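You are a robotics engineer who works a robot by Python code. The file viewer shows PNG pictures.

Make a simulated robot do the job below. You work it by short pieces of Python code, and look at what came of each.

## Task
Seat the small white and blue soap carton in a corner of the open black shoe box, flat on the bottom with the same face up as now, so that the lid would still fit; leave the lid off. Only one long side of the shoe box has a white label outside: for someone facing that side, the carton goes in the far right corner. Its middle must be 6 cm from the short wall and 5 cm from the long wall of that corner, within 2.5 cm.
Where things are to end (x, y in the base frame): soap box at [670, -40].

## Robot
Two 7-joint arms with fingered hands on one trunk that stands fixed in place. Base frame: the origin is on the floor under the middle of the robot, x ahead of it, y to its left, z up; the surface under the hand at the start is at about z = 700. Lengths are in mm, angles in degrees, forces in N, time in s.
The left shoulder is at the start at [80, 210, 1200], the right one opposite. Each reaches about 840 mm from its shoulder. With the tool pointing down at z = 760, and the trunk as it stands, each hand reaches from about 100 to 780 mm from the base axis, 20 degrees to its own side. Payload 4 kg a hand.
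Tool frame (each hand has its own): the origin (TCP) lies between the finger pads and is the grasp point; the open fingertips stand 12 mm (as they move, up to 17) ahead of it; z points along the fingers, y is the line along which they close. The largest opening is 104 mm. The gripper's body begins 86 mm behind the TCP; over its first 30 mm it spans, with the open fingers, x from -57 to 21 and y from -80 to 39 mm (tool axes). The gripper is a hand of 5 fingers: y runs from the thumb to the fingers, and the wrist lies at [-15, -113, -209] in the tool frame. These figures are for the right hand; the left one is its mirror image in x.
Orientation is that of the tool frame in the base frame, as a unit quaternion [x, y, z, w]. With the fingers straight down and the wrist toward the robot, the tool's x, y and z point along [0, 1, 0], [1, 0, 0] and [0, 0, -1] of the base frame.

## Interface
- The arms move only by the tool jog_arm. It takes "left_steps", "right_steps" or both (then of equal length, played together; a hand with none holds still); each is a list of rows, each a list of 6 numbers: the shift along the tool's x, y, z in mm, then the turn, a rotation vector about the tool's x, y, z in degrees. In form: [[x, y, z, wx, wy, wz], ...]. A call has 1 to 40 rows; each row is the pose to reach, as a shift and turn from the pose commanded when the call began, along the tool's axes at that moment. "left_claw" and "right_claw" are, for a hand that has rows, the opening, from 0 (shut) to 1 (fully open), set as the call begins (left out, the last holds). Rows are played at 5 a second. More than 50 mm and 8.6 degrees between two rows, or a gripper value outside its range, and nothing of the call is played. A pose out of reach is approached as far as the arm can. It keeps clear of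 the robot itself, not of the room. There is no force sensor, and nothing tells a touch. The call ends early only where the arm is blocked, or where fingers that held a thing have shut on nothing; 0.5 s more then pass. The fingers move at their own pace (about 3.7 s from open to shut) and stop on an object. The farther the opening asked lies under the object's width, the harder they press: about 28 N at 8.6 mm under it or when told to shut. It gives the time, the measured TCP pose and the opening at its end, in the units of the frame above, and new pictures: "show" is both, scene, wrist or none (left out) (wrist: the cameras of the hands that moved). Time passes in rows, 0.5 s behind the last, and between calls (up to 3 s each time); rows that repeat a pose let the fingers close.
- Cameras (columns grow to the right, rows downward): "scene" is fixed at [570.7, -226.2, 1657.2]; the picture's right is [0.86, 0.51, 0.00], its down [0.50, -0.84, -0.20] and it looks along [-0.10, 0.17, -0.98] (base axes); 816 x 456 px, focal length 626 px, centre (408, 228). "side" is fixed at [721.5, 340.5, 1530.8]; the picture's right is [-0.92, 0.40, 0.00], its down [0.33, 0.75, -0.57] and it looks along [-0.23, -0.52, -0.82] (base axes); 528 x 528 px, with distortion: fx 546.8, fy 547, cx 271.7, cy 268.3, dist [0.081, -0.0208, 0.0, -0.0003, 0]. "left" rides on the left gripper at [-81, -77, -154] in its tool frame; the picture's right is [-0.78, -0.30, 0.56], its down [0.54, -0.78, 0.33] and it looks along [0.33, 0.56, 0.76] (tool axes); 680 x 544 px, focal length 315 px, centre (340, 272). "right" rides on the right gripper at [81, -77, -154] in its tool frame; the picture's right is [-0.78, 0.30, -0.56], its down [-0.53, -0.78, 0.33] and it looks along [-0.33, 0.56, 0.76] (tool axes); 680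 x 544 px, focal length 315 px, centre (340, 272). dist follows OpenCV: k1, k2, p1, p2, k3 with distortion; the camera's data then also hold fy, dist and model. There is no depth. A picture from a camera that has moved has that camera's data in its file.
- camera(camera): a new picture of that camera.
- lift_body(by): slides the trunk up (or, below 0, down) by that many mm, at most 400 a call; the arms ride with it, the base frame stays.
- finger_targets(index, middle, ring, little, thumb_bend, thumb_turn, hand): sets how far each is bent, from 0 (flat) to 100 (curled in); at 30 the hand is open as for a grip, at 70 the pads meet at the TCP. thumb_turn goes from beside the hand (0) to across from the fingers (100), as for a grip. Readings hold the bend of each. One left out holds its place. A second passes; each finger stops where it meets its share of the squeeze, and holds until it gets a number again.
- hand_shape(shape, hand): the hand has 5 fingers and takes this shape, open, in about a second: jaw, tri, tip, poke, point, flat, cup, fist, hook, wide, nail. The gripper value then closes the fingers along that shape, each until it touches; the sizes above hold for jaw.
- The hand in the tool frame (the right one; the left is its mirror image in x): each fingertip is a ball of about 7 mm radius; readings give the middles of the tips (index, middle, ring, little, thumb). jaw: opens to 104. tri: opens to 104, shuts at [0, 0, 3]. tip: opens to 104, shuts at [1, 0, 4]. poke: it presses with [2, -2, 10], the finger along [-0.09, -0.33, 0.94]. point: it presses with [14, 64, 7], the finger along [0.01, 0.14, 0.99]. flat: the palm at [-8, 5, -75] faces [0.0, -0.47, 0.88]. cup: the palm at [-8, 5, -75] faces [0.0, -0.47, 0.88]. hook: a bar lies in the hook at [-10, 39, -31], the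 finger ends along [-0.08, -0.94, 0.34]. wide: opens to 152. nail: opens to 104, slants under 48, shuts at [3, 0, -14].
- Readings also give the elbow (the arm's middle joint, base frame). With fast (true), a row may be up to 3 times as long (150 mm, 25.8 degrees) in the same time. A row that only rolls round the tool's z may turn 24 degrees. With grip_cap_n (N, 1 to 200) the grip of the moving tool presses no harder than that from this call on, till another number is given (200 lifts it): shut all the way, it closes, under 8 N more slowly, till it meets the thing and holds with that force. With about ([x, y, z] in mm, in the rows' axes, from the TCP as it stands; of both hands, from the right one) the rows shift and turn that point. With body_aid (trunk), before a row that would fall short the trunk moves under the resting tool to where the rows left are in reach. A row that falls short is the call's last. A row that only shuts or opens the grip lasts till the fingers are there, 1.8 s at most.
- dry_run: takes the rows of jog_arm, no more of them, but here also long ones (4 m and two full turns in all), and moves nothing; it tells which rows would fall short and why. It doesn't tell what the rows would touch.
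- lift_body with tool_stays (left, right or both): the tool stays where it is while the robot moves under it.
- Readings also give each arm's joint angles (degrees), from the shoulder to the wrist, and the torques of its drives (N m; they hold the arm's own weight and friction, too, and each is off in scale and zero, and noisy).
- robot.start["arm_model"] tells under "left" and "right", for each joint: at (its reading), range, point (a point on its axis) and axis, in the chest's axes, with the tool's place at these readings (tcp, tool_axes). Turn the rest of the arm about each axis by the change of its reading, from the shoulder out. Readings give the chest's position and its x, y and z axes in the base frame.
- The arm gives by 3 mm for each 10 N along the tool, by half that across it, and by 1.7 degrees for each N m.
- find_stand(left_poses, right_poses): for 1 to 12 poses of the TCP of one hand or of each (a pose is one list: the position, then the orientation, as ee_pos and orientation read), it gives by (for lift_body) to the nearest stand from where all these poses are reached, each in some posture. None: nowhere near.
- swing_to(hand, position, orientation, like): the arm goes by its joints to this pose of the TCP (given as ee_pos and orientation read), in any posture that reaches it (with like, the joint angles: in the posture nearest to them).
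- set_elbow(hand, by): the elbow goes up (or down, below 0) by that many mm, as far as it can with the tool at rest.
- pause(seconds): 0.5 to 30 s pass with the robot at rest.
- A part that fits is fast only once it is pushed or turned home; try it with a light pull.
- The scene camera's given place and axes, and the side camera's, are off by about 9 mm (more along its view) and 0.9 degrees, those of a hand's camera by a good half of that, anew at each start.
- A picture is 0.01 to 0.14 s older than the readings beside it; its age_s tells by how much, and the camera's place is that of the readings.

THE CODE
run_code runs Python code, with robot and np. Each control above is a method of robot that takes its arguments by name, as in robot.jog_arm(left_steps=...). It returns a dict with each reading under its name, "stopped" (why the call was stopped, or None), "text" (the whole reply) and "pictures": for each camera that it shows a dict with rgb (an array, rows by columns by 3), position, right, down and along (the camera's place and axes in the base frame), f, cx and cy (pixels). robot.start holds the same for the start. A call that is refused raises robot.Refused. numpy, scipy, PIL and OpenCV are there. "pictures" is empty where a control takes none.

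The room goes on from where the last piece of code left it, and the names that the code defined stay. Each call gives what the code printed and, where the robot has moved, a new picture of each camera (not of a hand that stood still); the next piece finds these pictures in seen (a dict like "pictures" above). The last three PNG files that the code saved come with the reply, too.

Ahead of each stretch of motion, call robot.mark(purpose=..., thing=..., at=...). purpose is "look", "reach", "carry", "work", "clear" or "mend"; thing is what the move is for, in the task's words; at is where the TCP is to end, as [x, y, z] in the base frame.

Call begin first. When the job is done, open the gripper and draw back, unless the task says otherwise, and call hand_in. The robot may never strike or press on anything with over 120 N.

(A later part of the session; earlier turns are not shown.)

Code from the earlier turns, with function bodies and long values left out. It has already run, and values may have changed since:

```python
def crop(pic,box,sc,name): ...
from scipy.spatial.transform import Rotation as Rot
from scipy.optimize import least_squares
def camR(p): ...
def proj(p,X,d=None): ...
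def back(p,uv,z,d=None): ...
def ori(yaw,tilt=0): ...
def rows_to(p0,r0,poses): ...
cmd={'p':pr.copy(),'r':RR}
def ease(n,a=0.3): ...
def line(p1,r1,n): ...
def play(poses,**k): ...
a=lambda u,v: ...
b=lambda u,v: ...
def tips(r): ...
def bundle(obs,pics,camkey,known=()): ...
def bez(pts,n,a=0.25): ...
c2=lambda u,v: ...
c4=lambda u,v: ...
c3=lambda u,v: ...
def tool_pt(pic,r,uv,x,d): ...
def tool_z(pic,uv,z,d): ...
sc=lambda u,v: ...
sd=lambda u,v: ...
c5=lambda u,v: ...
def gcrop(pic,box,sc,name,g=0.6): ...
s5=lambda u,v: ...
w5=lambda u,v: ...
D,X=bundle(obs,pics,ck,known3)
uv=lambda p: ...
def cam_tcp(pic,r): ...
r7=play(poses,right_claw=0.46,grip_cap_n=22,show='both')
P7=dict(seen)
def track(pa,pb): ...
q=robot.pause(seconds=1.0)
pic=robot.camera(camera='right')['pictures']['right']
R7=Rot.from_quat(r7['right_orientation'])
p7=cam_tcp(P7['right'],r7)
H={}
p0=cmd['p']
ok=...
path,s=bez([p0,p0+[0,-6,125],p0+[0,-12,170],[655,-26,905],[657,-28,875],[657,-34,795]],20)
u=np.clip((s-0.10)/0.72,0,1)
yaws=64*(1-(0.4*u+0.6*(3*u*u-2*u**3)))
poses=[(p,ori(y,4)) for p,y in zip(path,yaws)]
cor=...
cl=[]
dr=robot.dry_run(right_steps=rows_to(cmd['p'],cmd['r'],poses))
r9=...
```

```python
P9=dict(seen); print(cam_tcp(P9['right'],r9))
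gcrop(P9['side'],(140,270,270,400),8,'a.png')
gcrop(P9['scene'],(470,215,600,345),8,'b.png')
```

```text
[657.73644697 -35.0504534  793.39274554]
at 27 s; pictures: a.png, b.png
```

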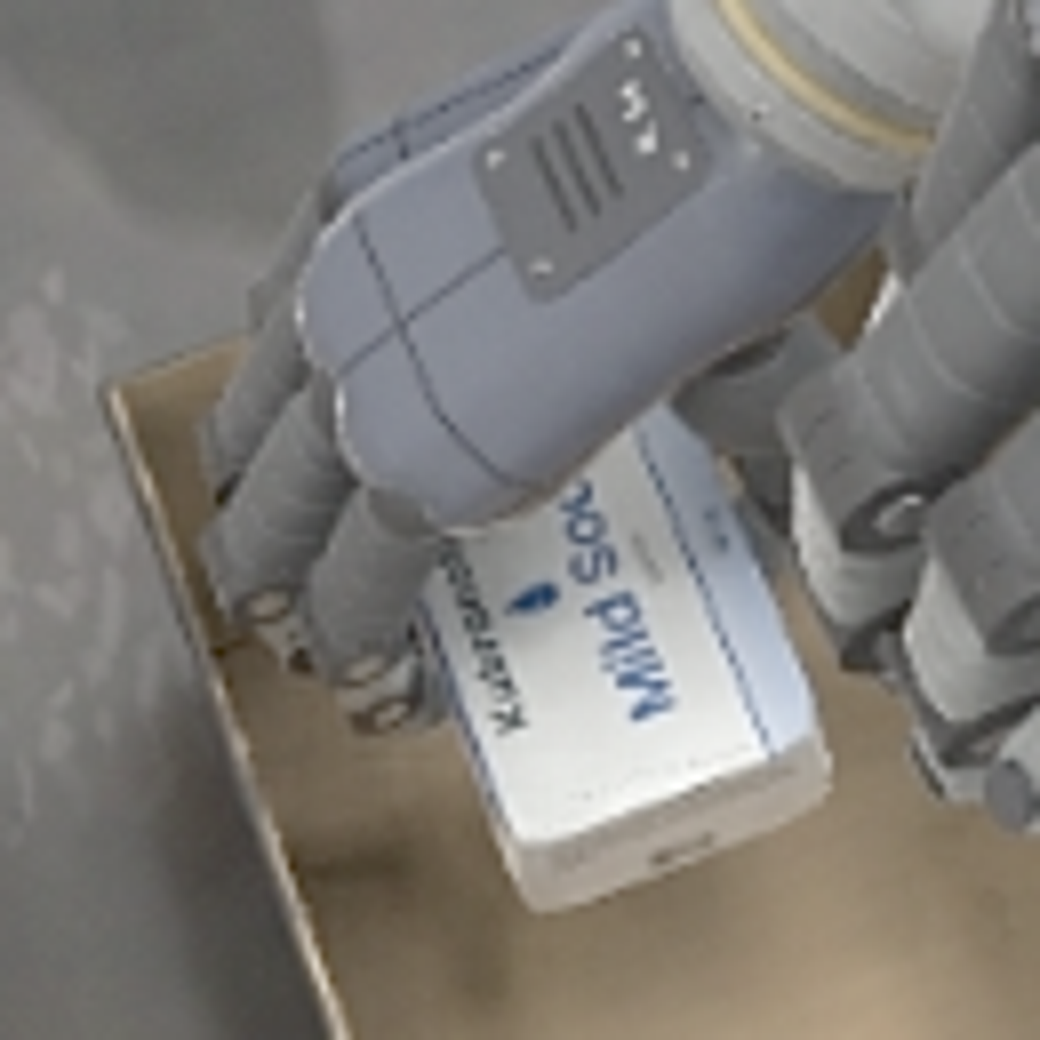

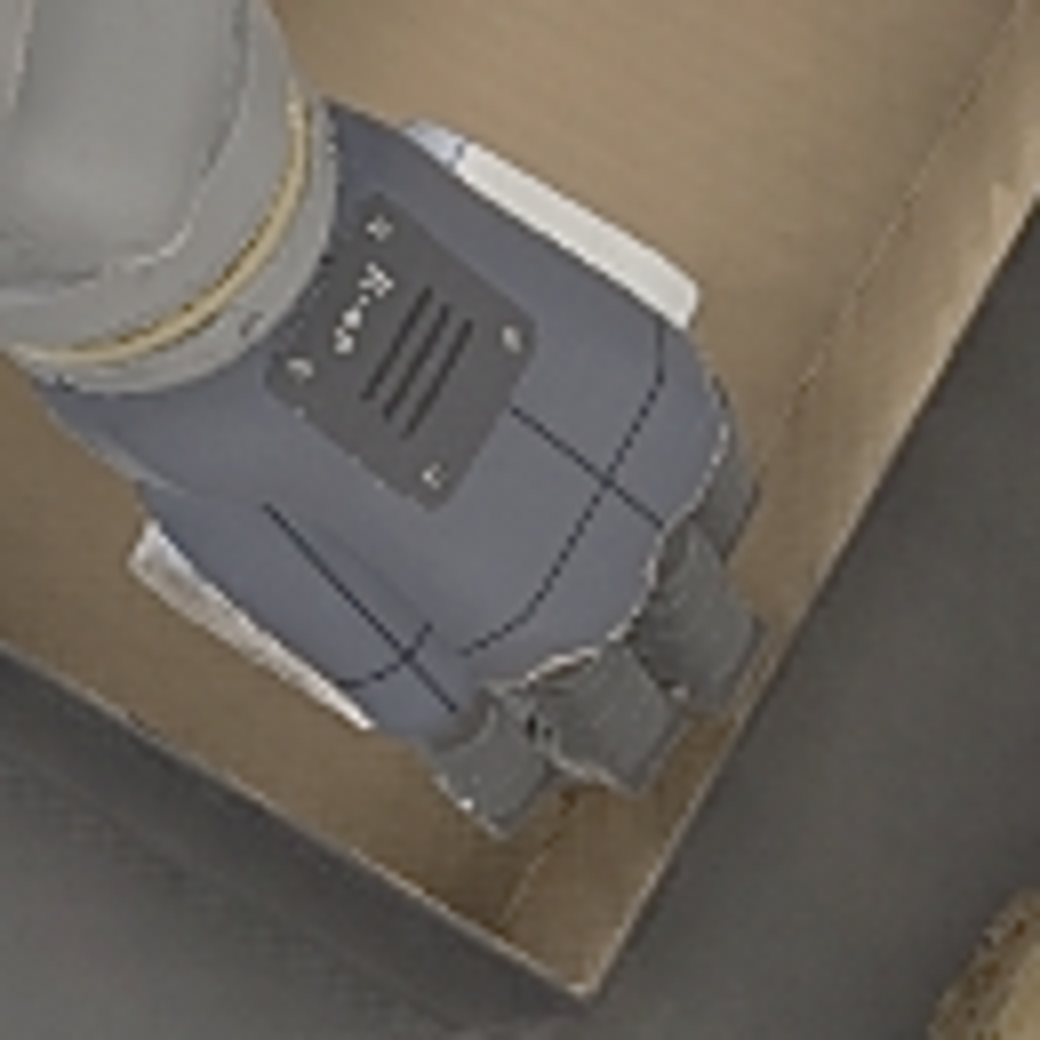

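```python
sd=lambda u,v:(140+u/8,270+v/8); sc=lambda u,v:(470+u/8,215+v/8)
print('side knuckle',back(P9['side'],sd(197,550),841,D['side']).round(1),back(P9['side'],sd(226,618),841,D['side']).round(1),'wall inner',back(P9['side'],sd(202,620),816,D['side']).round(1))
print('scene knuckle',back(P9['scene'],sc(769,626),838,D['scene']).round(1),back(P9['scene'],sc(727,712),838,D['scene']).round(1),'wall inner',back(P9['scene'],sc(752,700),816,D['scene']).round(1))
print('little',back(P9['scene'],sc(500,842),845,D['scene']).round(1),'palm',back(P9['scene'],sc(405,742),870,D['scene']).round(1),'short wall',back(P9['scene'],sc(400,882),816,D['scene']).round(1),'corner',back(P9['scene'],sc(586,990),816,D['scene']).round(1))
def tri(views):
    o=least_squares(lambda x:np.concatenate([proj(p,x,d)[0]-q for p,d,q in views]),[650,-30,800]); return o.x.round(1),o.fun.round(1)
print('drop',tri([(P9['side'],D['side'],sd(540,597)),(P9['right'],D['right'],c5(541,550))]))
print('dashN',tri([(P9['side'],D['side'],sd(771,757)),(P9['right'],D['right'],c5(163,551)),(P9['scene'],D['scene'],sc(467,140))]))
print('sNH',tri([(P9['side'],D['side'],sd(517,848)),(P9['right'],D['right'],c5(328,268)),(P9['scene'],D['scene'],sc(699,283))]))
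print('sNHb',back(P9['side'],sd(535,914),777,D['side']))
print('floor edge',[back(P9['right'],q,703,D['right']).round(1) for q in ((100,169),(260,272),(308,520))])
```

```text
side knuckle [719.4 -47.5 841. ] [718.9 -32.7 841. ] wall inner [722.8 -47.5 816. ]
scene knuckle [716.1 -37.  838. ] [716.8 -52.9 838. ] wall inner [723.3 -44.3 816. ]
little [694.1 -91.4 845. ] palm [670.2 -89.7 870. ] short wall [ 687.4 -100.9  816. ] corner [ 722.2 -100.5  816. ]
drop (array([664.9, -30.4, 808.7]), array([-0. , -0.1, -0.1, -0. ]))
dashN (array([637.4,  15.9, 808.4]), array([ 0.1, -0.6, -0.2, -0.3, -0.3,  0.5]))
sNH (array([684.1,  13.6, 809. ]), array([ 0.7, -1. , -0.5, -0.5, -0.1,  1.4]))
sNHb [685.33776917  13.62957232 777.        ]
floor edge [array([724.5, 145.5, 703. ]), array([723.1,  10.5, 703. ]), array([ 575.9, -100.1,  703. ])]
at 27 s; pictures: none, as the robot has not moved
```

```python
robot.mark(purpose='carry',thing='soap carton',at=[658,-40,720])
r10=play(line([658,-39.5,720],ori(0,4),9),show='both')
print(cam_tcp(r10['pictures']['right'],r10))
print(track(P7['right'],r10['pictures']['right']))
gcrop(r10['pictures']['right'],(200,180,460,480),4,'a.png')
gcrop(r10['pictures']['scene'],(470,215,600,345),8,'b.png')
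gcrop(robot.camera(camera='side')['pictures']['side'],(140,290,270,420),8,'c.png')
```

```text
stopped None
clock 28.7
right_ee_pos [657.2, -40.0, 721.2]
right_orientation [0.705, 0.709, 0.025, 0.024]
right_width 53.3
right_shape jaw
right_bend [52.0, 52.0, 52.0, 54.0, 48.0, 100.0]
right_fingertips [[6.6, 30.7, 3.5], [-11.0, 30.7, 4.1], [-26.4, 32.6, 0.2], [-42.9, 31.0, -12.9], [-0.1, -40.4, 3.3]]
right_joint angles [-19.9, 39.4, 2.5, 40.7, -19.2, -41.7, 27.1]
right_joint torques [0.9, 12.62, 0.4, 5.21, -0.24, 0.6, -0.16]
right_elbow [244.7, -150.0, 955.5]
chest position [4.3, 0.6, 1200.2]
[658.75627126 -40.3190786  721.20221939]
{'K': (-0.25, 1.25, 0.97), 'tel': (0.0, 1.0, 0.89), 'M': (-0.5, 2.0, 0.99), 'So': (-0.25, 1.5, 0.93), '100': (-0.25, 2.0, 0.86), 'side': (-0.25, 2.0, 0.96)}
at 29 s; pictures: scene, right, side, a.png, b.png, c.png
```

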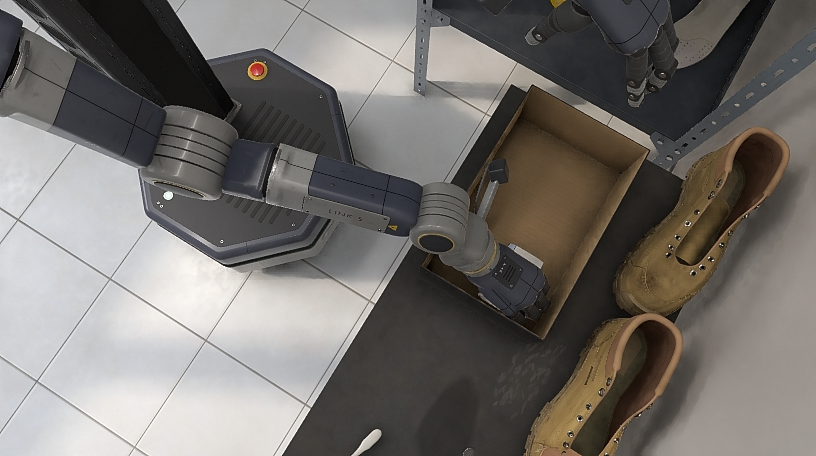

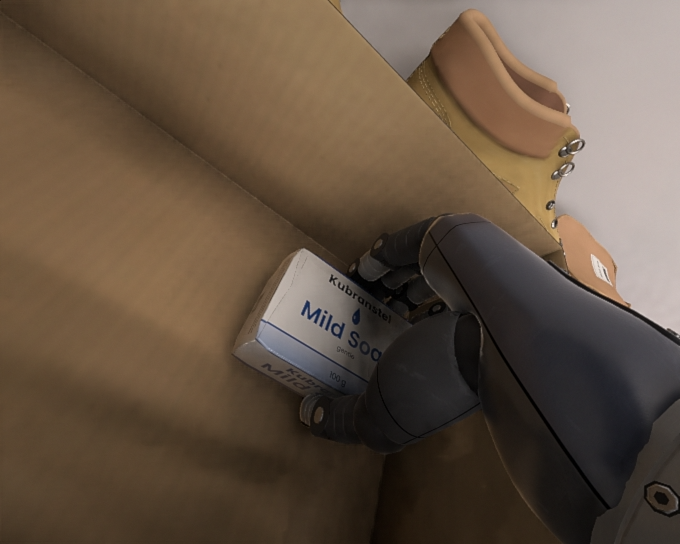

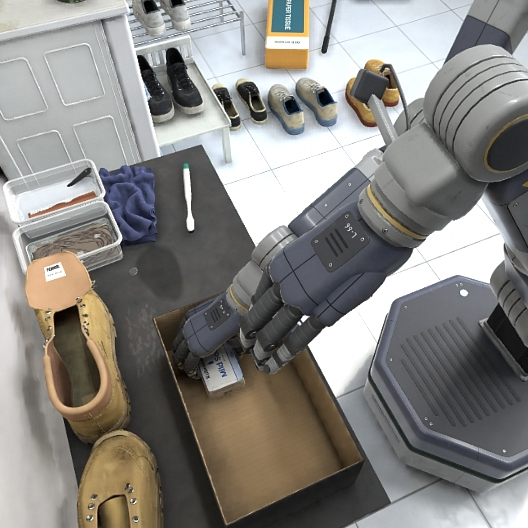

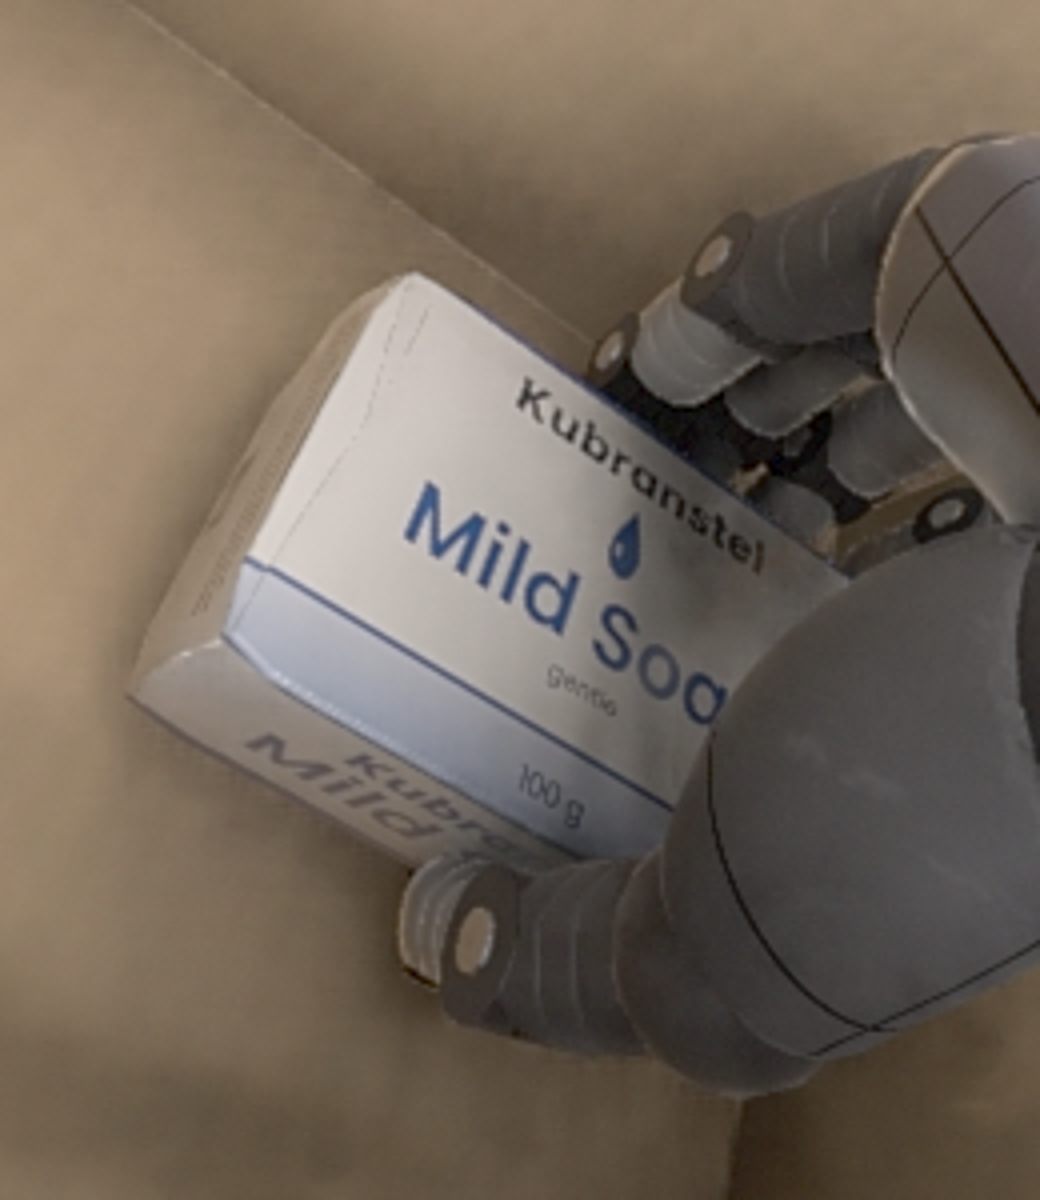

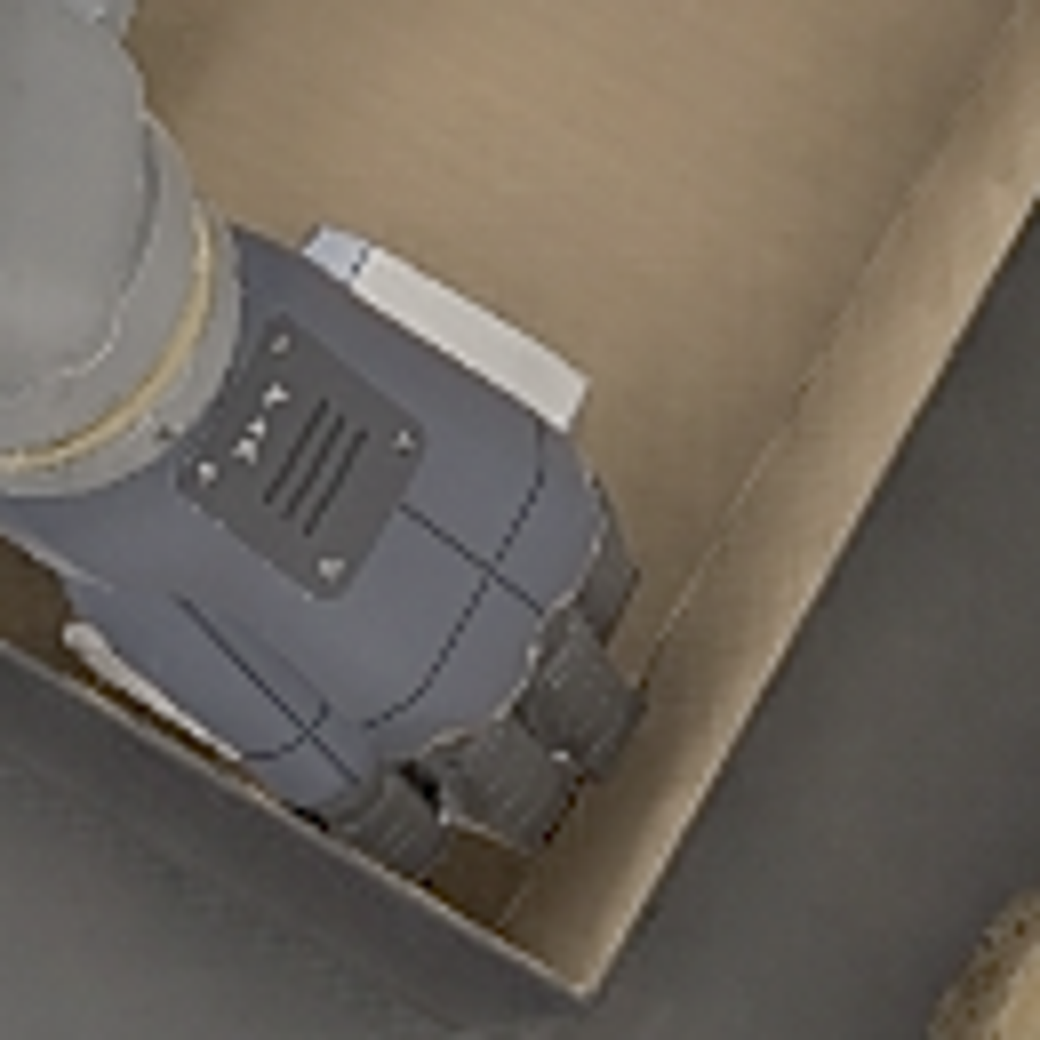

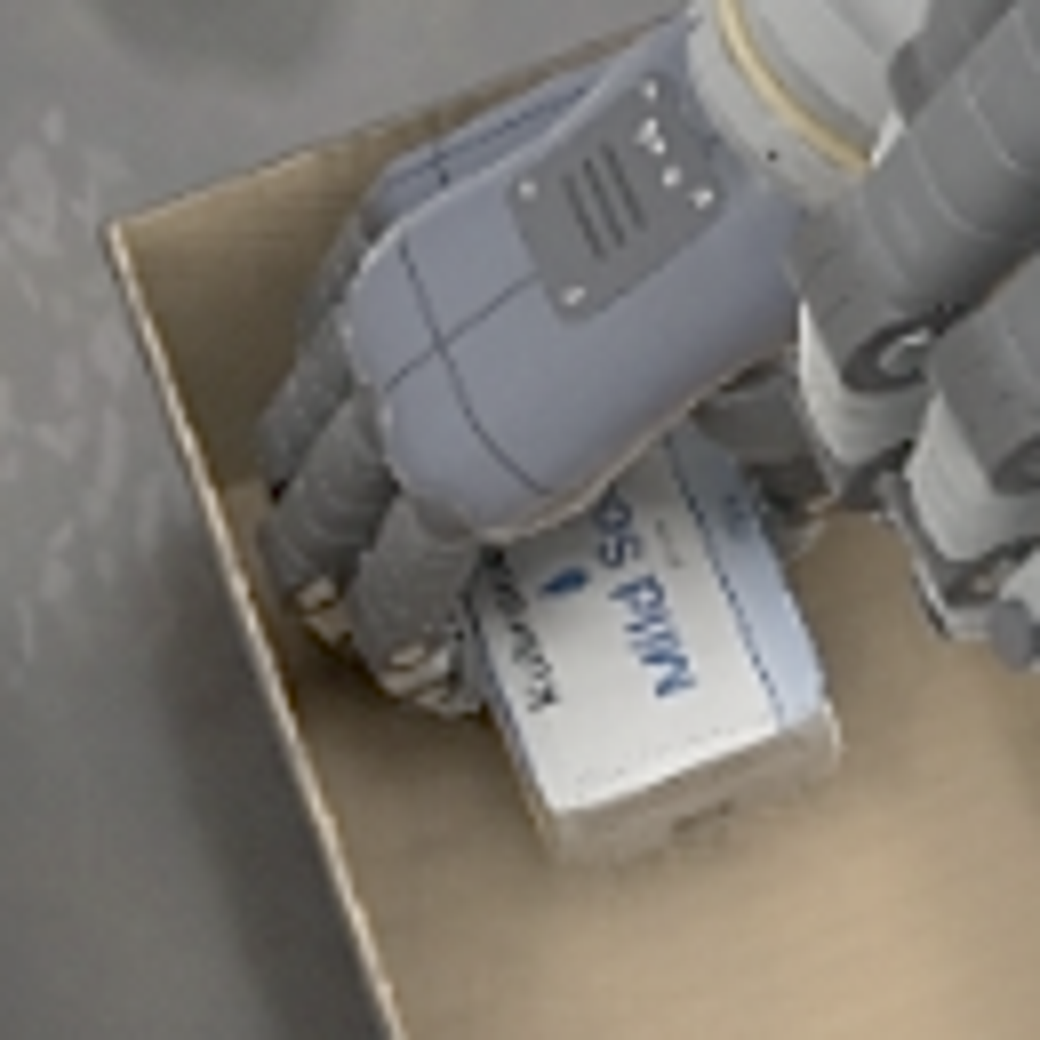

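```python
P10=dict(seen); sd=lambda u,v:(140+u/8,290+v/8)
print('drop',tri([(P10['side'],D['side'],sd(570,578)),(P10['right'],D['right'],(200+625/4,180+554/4))]))
tt=np.array([0,-39.7,3.4]); t0=cmd['p']+cmd['r'].apply(tt); print(t0)
t1_=np.array([627.5,-37,718.])
poses=[(cmd['p'].copy(),cmd['r'])]*2
for ft,fx,fy in ((.08,0,.2),(.28,.12,.6),(.55,.38,.9),(.8,.68,1),(.95,.9,1),(1,1,1)):
    r=ori(0,4+9*ft); t=t0+(t1_-t0)*[fx,fy,fy]; poses.append((t-r.apply(tt),r))
robot.mark(purpose='work',thing='soap carton',at=[float(round(x)) for x in poses[-1][0]])
r11=play(poses,right_claw=0.63,show='both')
gcrop(r11['pictures']['right'],(200,180,460,480),4,'a.png')
gcrop(r11['pictures']['scene'],(470,215,600,345),8,'b.png')
gcrop(robot.camera(camera='side')['pictures']['side'],(140,290,270,420),8,'c.png')
```

```text
drop (array([664.4, -35.3, 737.6]), array([-0. , -0.2, -0.1, -0. ]))
[618.63387922 -39.5        713.83895022]
stopped None
clock 31.4
right_ee_pos [665.4, -36.5, 729.1]
right_orientation [0.701, 0.704, 0.079, 0.079]
right_width 67.4
right_shape jaw
right_bend [45.0, 45.0, 45.0, 44.0, 43.0, 99.0]
right_fingertips [[6.0, 39.9, 4.1], [-11.1, 39.5, 3.9], [-26.7, 40.4, 0.5], [-43.5, 42.4, -12.1], [0.0, -40.7, 3.1]]
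right_joint angles [-20.9, 34.6, 1.6, 45.5, -27.6, -34.7, 35.3]
right_joint torques [0.85, 13.34, 0.22, 6.2, -0.25, 0.98, -0.08]
right_elbow [221.8, -155.5, 941.5]
chest position [4.4, 0.6, 1200.1]
at 31 s; pictures: scene, right, side, a.png, b.png, c.png
```

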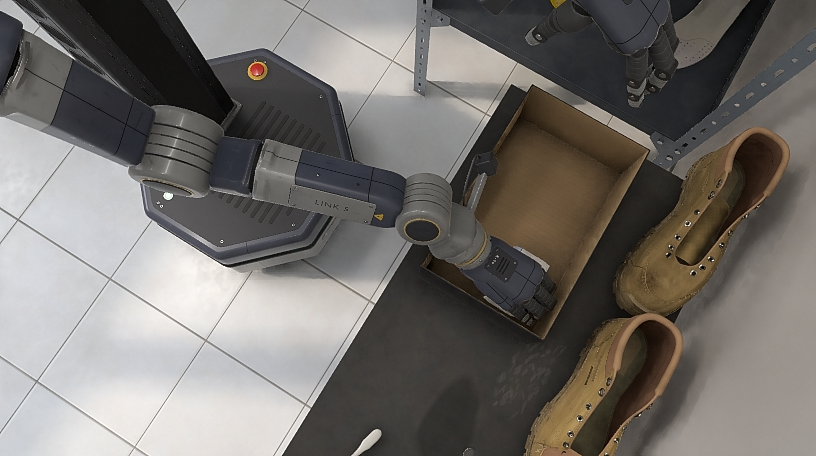

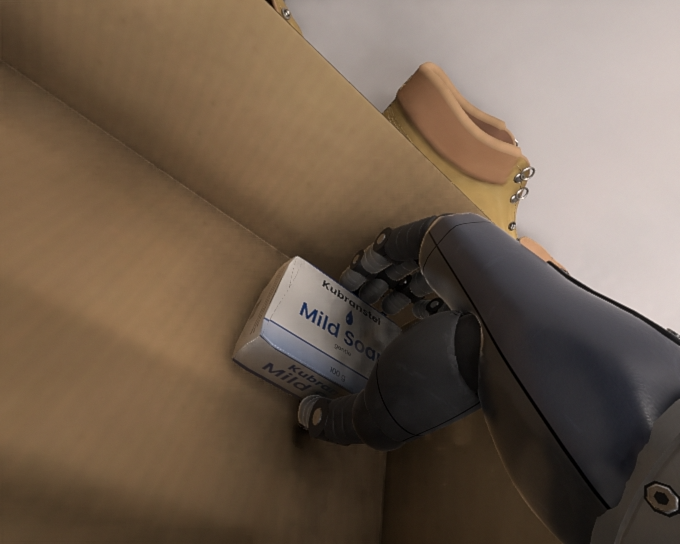

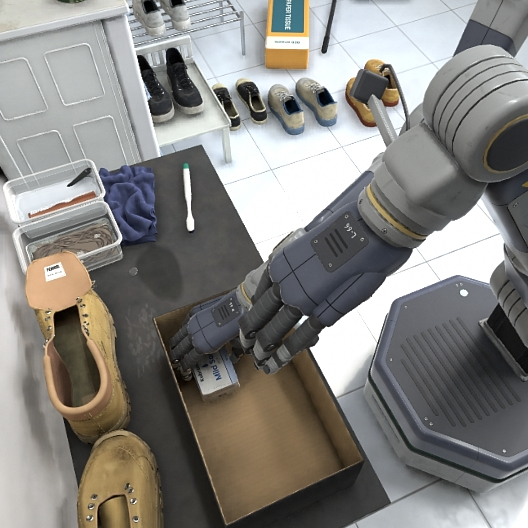

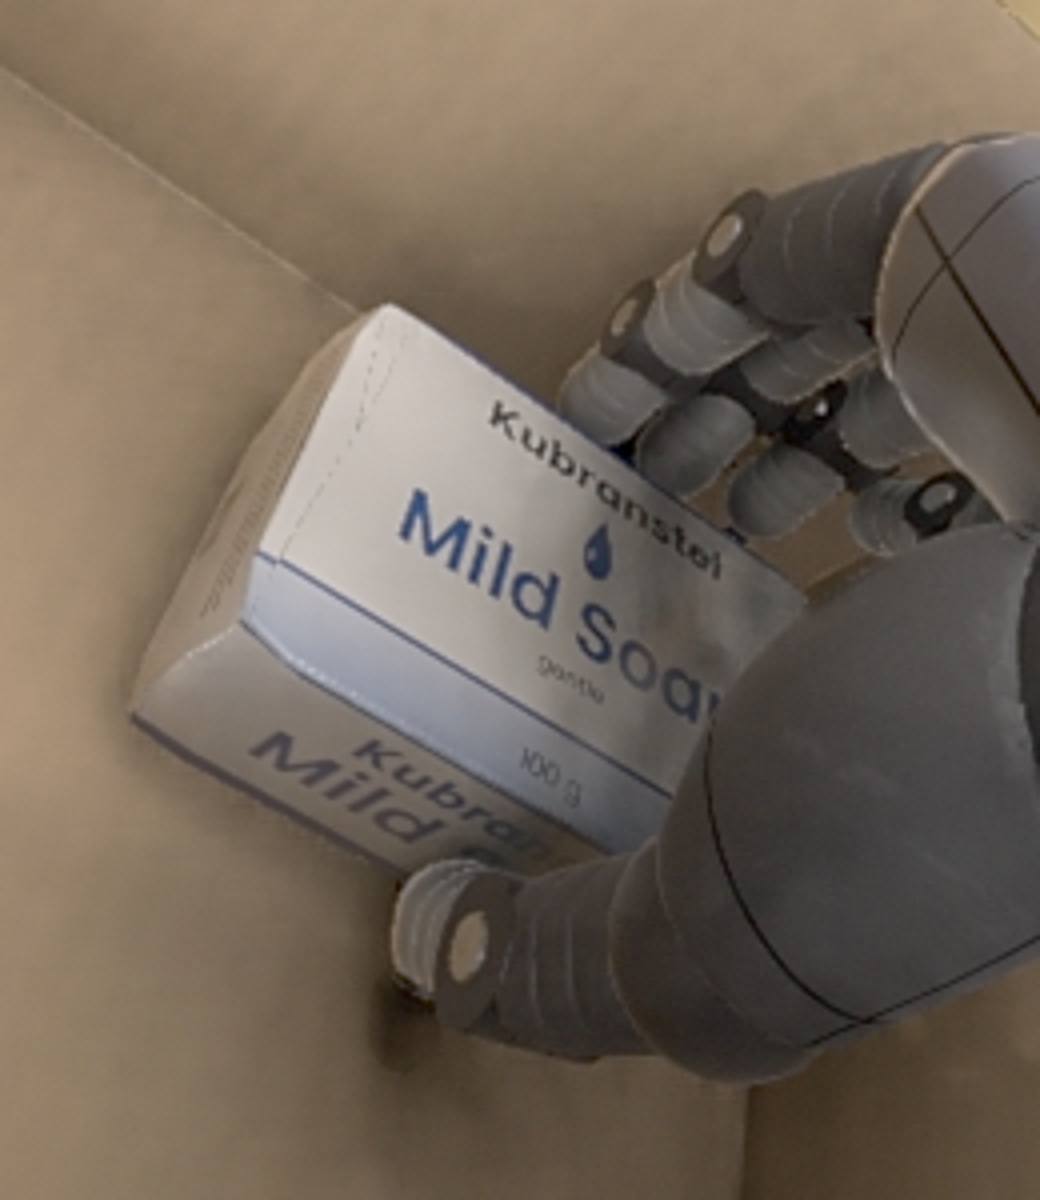

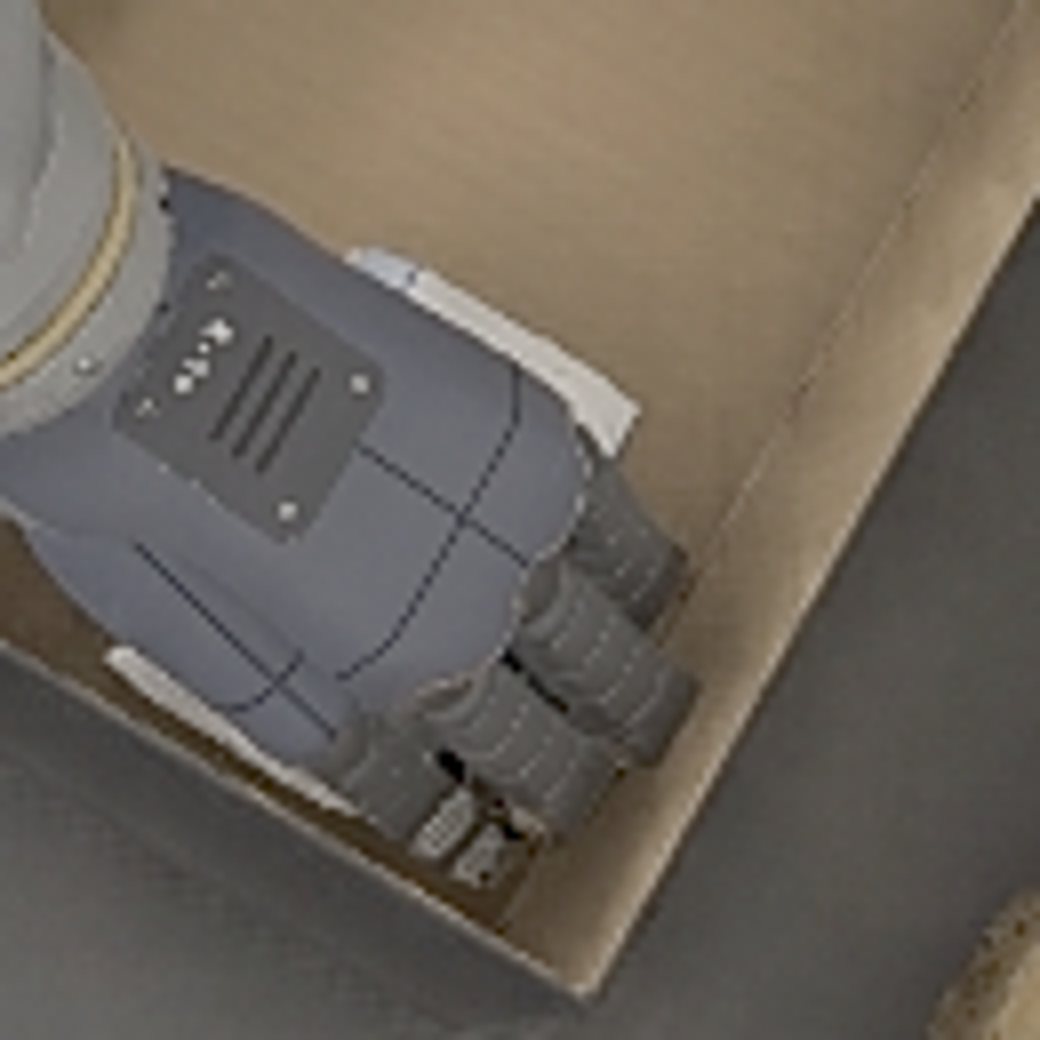

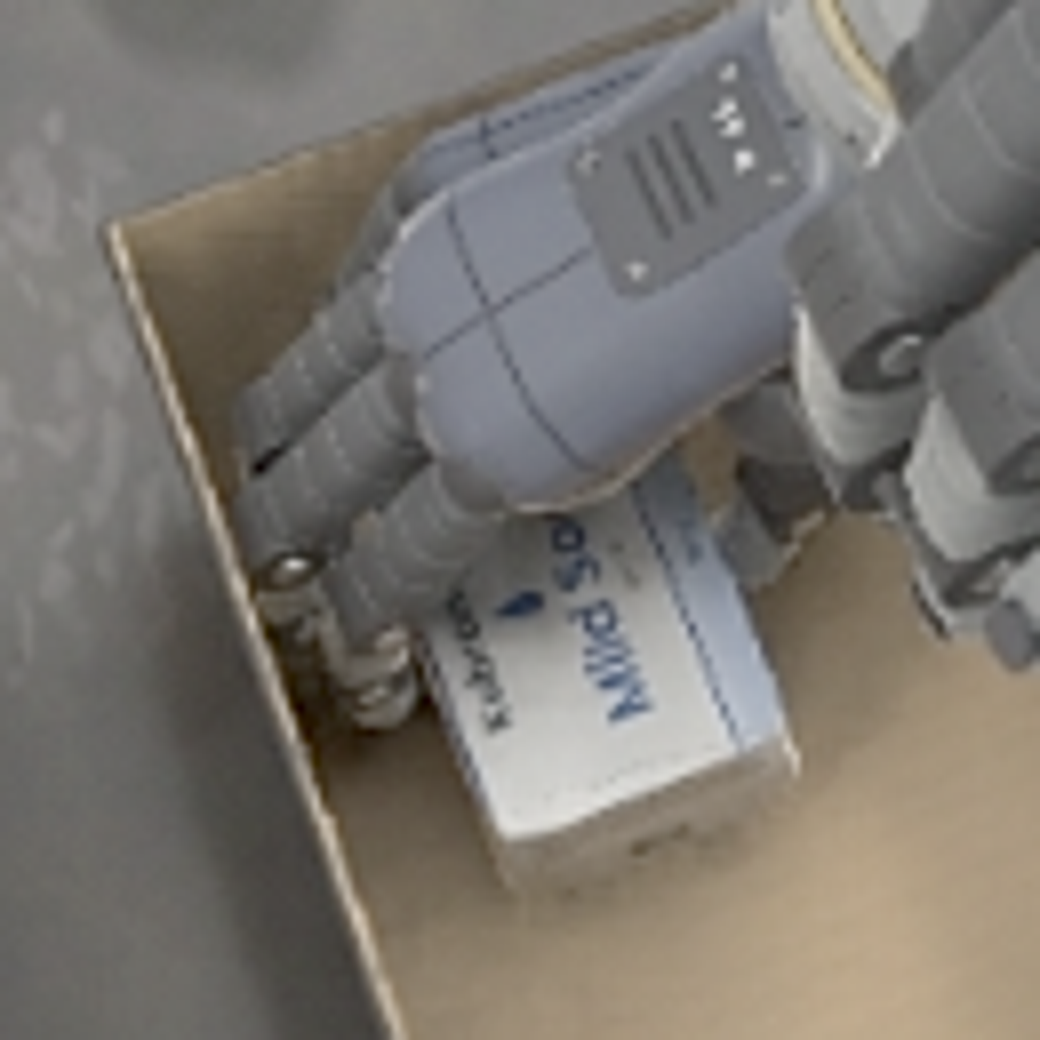

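```python
P11=dict(seen)
dpos=tri([(P11['side'],D['side'],sd(526,602)),(P11['right'],D['right'],(200+599/4,180+557/4))]); print('drop',dpos)
p0=cmd['p'].copy()
robot.mark(purpose='clear',thing='soap carton',at=[540,-210,960])
poses=[(p0+d,cmd['r']) for d in ([-1,0,3],[-2,0,11],[-3,0,24],[-6,1,44],[-10,2,70],[-14,2,97],[-18,2,118],[-20,2,128])]
r12=play(poses)
if r12['stopped'] is None:
    r13=play(line([540,-210,960],ori(0,4),10),right_claw=1.0,show='both')
    gcrop(r13['pictures']['scene'],(470,215,600,345),8,'b.png')
    gcrop(robot.camera(camera='side')['pictures']['side'],(140,290,270,420),8,'c.png')
    gcrop(robot.camera(camera='left')['pictures']['left'],(480,170,680,370),5,'a.png')
```

```text
drop (array([674. , -35.2, 736.6]), array([-0.1, -0.6, -0.2, -0.1]))
stopped None
clock 33.5
right_ee_pos [645.4, -35.8, 858.6]
right_orientation [0.701, 0.704, 0.08, 0.078]
right_width 64.5
right_shape jaw
right_bend [45.0, 45.0, 45.0, 44.0, 46.0, 99.0]
right_fingertips [[6.0, 39.9, 4.1], [-11.1, 39.5, 3.9], [-26.7, 40.4, 0.5], [-43.5, 42.4, -12.1], [0.0, -40.7, 3.1]]
right_joint angles [-22.1, 33.8, 1.1, 71.5, -19.1, -58.5, 23.6]
right_joint torques [0.57, 12.92, 0.21, 6.21, -0.27, 1.04, -0.1]
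right_elbow [220.4, -153.6, 940.0]
chest position [4.5, 0.6, 1200.1]
stopped None
clock 36.1
right_ee_pos [540.6, -212.4, 959.9]
right_orientation [0.705, 0.709, 0.027, 0.027]
right_width 98.5
right_shape jaw
right_bend [31.0, 30.0, 30.0, 30.0, 33.0, 97.0]
right_fingertips [[6.0, 58.5, 4.1], [-10.8, 59.6, 4.3], [-27.0, 58.7, 0.5], [-42.6, 57.2, -19.7], [0.0, -59.6, 0.6]]
right_joint angles [-5.8, 31.0, 11.1, 105.5, -1.6, -94.7, -6.9]
right_joint torques [0.64, 10.63, -0.25, 3.92, 0.08, 1.02, -0.02]
right_elbow [218.3, -194.5, 932.3]
chest position [4.3, 0.2, 1200.2]
at 36 s; pictures: scene, right, side, b.png, c.png, a.png
```

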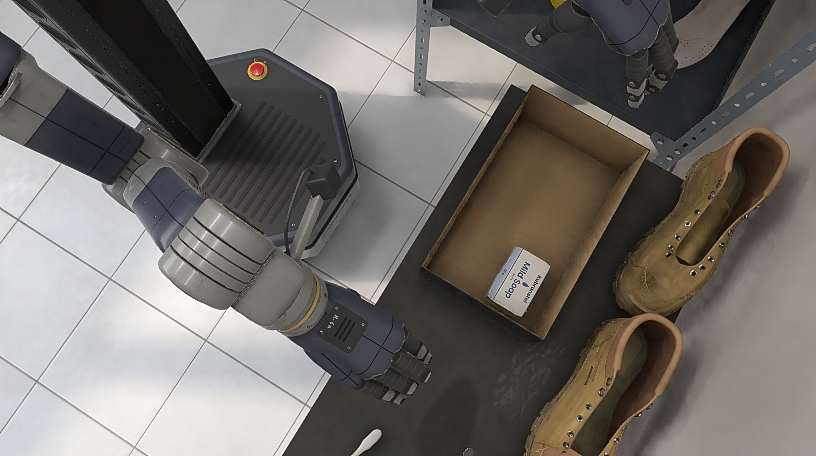

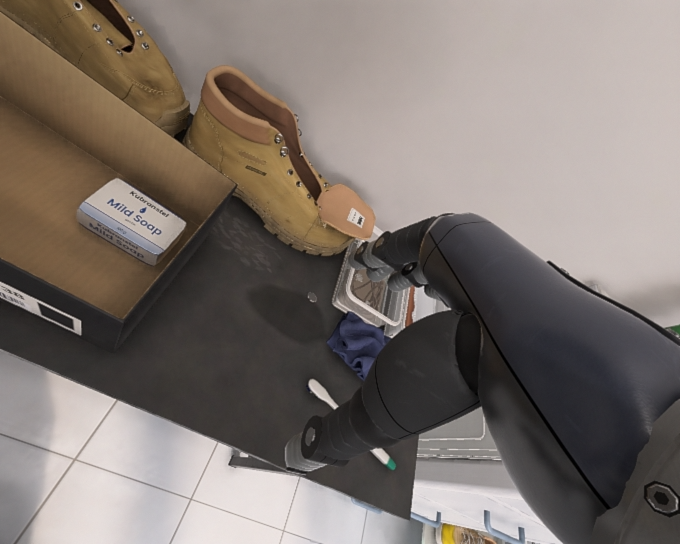

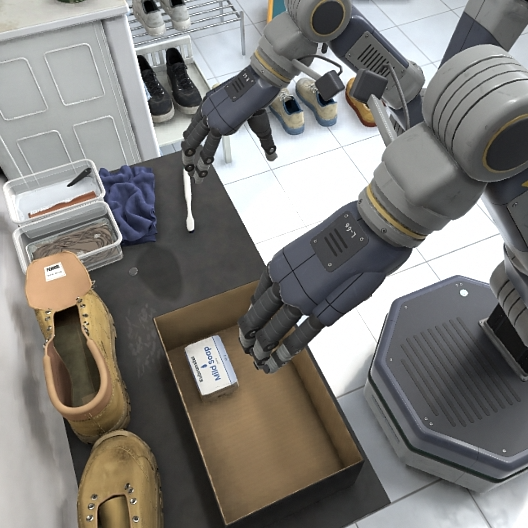

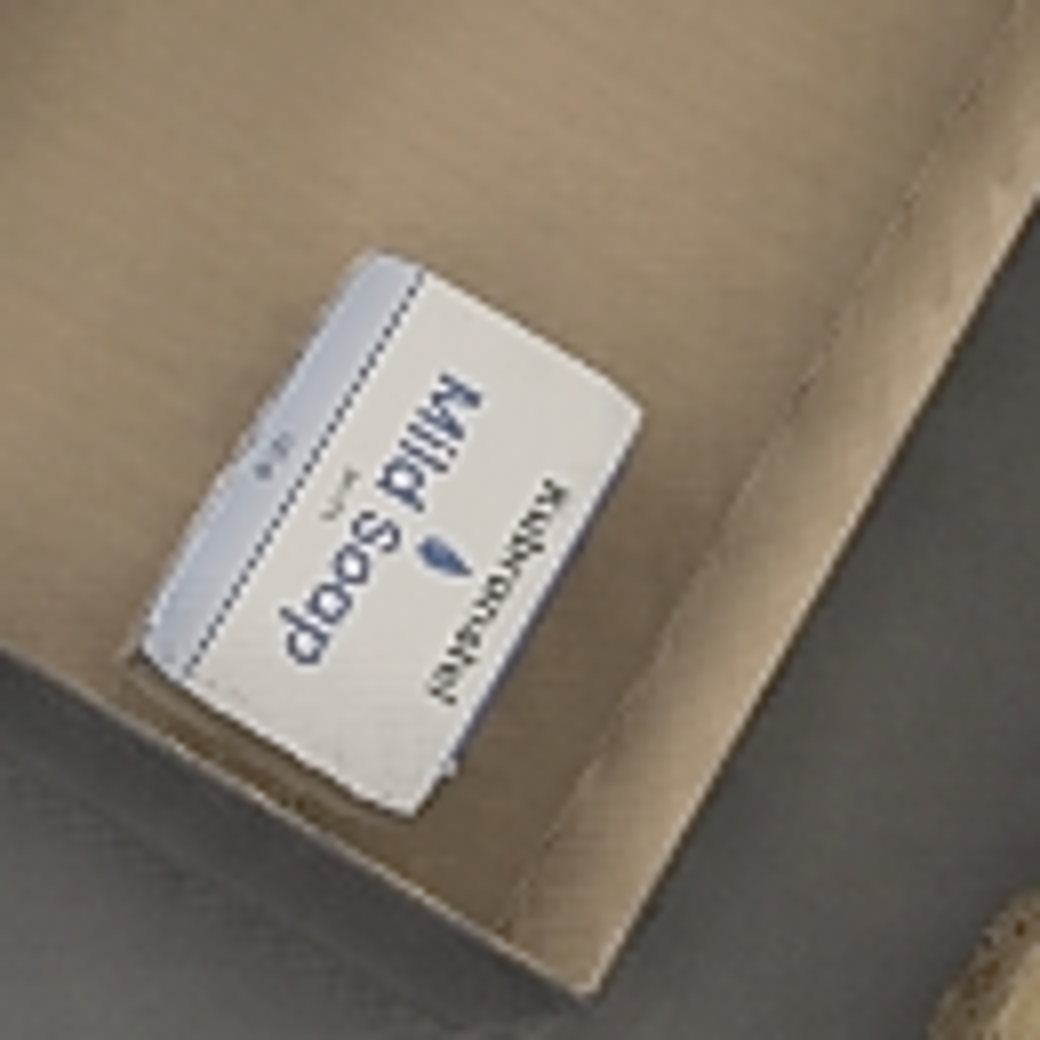

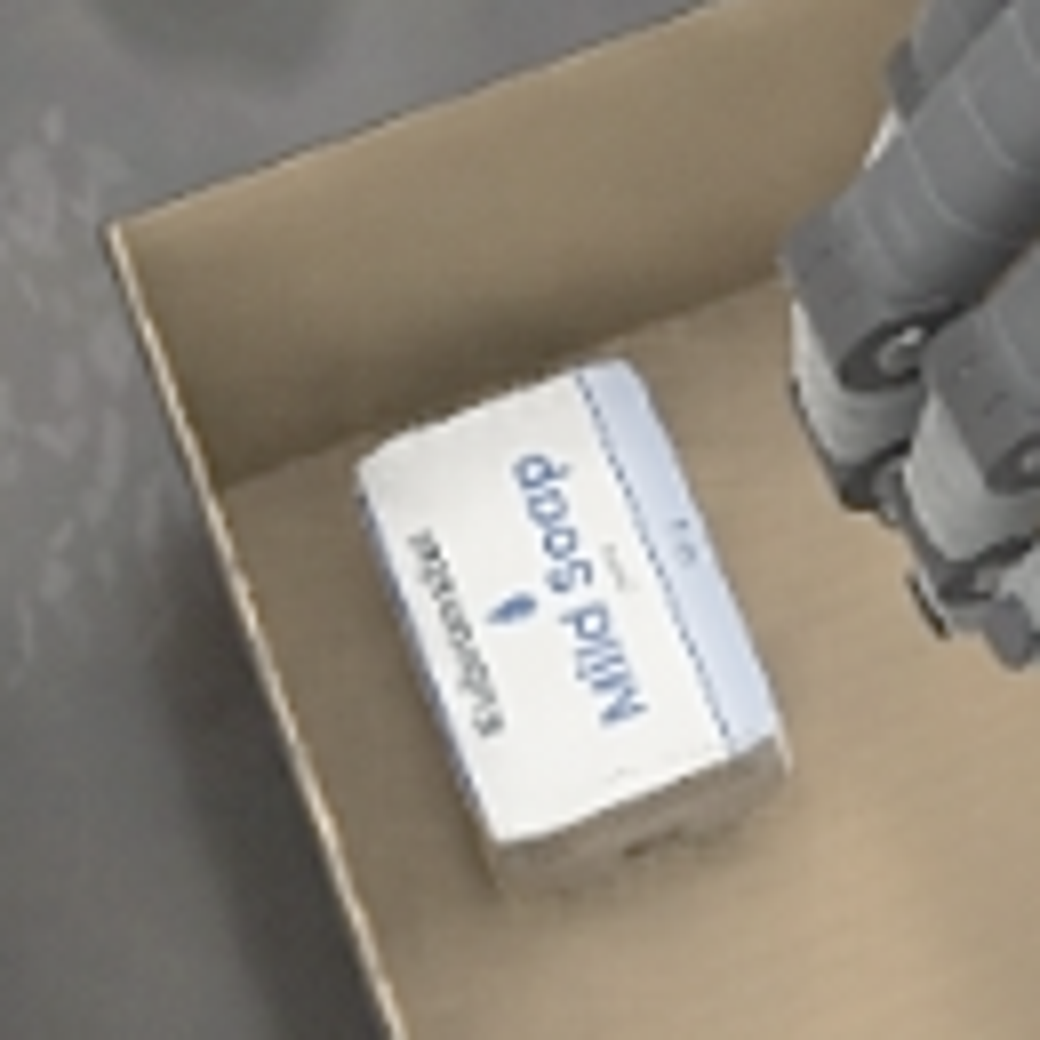

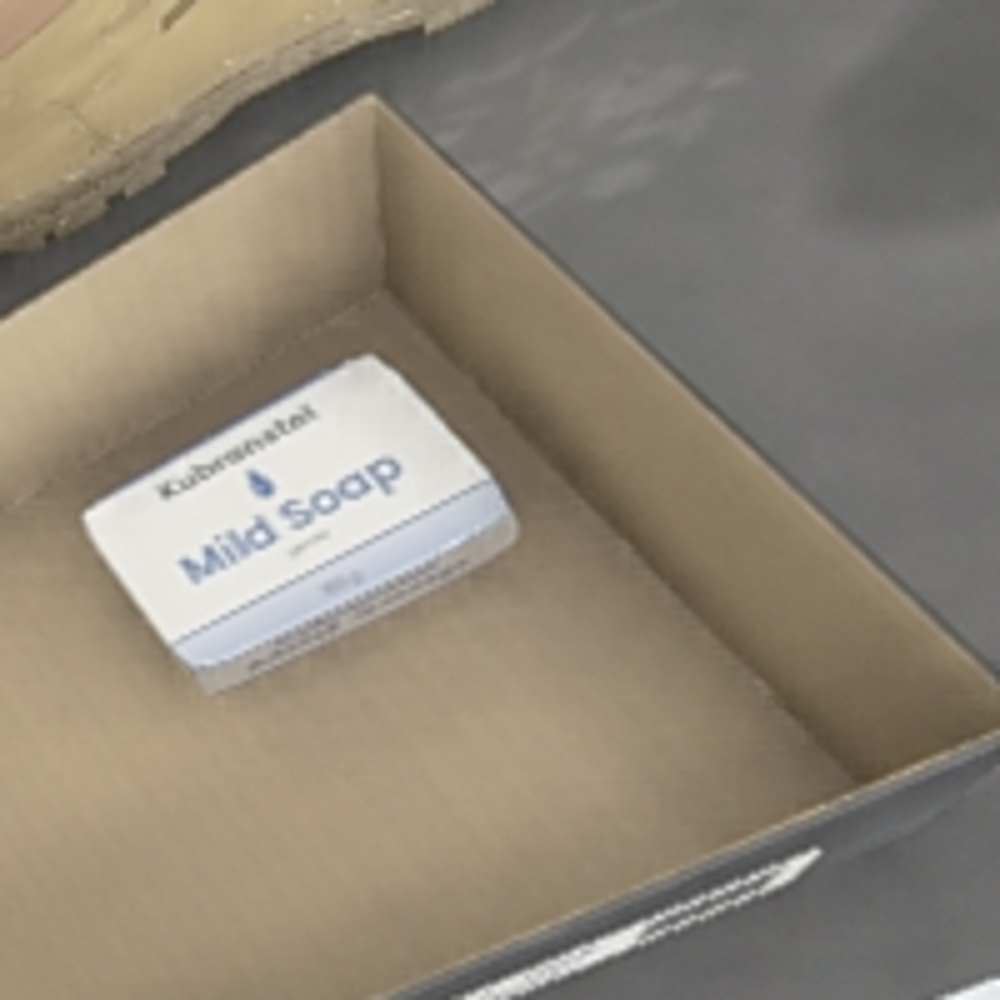

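```python
PF=dict(seen); L=robot.camera(camera='left')['pictures']['left']; lf=lambda u,v:(480+u/5,170+v/5)
pts=[]
for s_,d_,l_ in (((643,410),(497,845),(82,512)),((410,817),(355,465),(372,353)),((140,648),(628,358),(506,510)),((372,248),(775,732),(193,667))):
    x,res=tri([(PF['scene'],D['scene'],sc(*s_)),(PF['side'],D['side'],sd(*d_)),(L,D['left'],lf(*l_))]); pts.append(x); print(x,res)
c=np.mean(pts,0)
k,res=tri([(PF['scene'],D['scene'],sc(586,988)),(PF['side'],D['side'],sd(120,232)),(L,D['left'],lf(373,98))])
print('middle',c.round(1),'inner corner',k,'from long wall',round(k[0]-c[0],1),'from short wall',round(c[1]-k[1],1))
```

```text
[696.3  10.2 737.1] [ 0.8 -0.  -0.1 -0.2  0.6  0.6]
[695.3 -77.4 735.7] [ 0.6  0.  -0.1 -0.2  0.4  0.5]
[638.  -75.3 737.9] [ 1.  -0.6 -0.6  0.4  1.2  0.3]
[639.5  11.1 737.1] [ 1.4  0.1 -0.1 -0.2  0.8  0.9]
middle [667.3 -32.8 737. ] inner corner [722.7 -99.5 815.9] from long wall 55.4 from short wall 66.6
at 36 s; pictures: none, as the robot has not moved
```

Request:
hand_in()

```text
Handed in.
```

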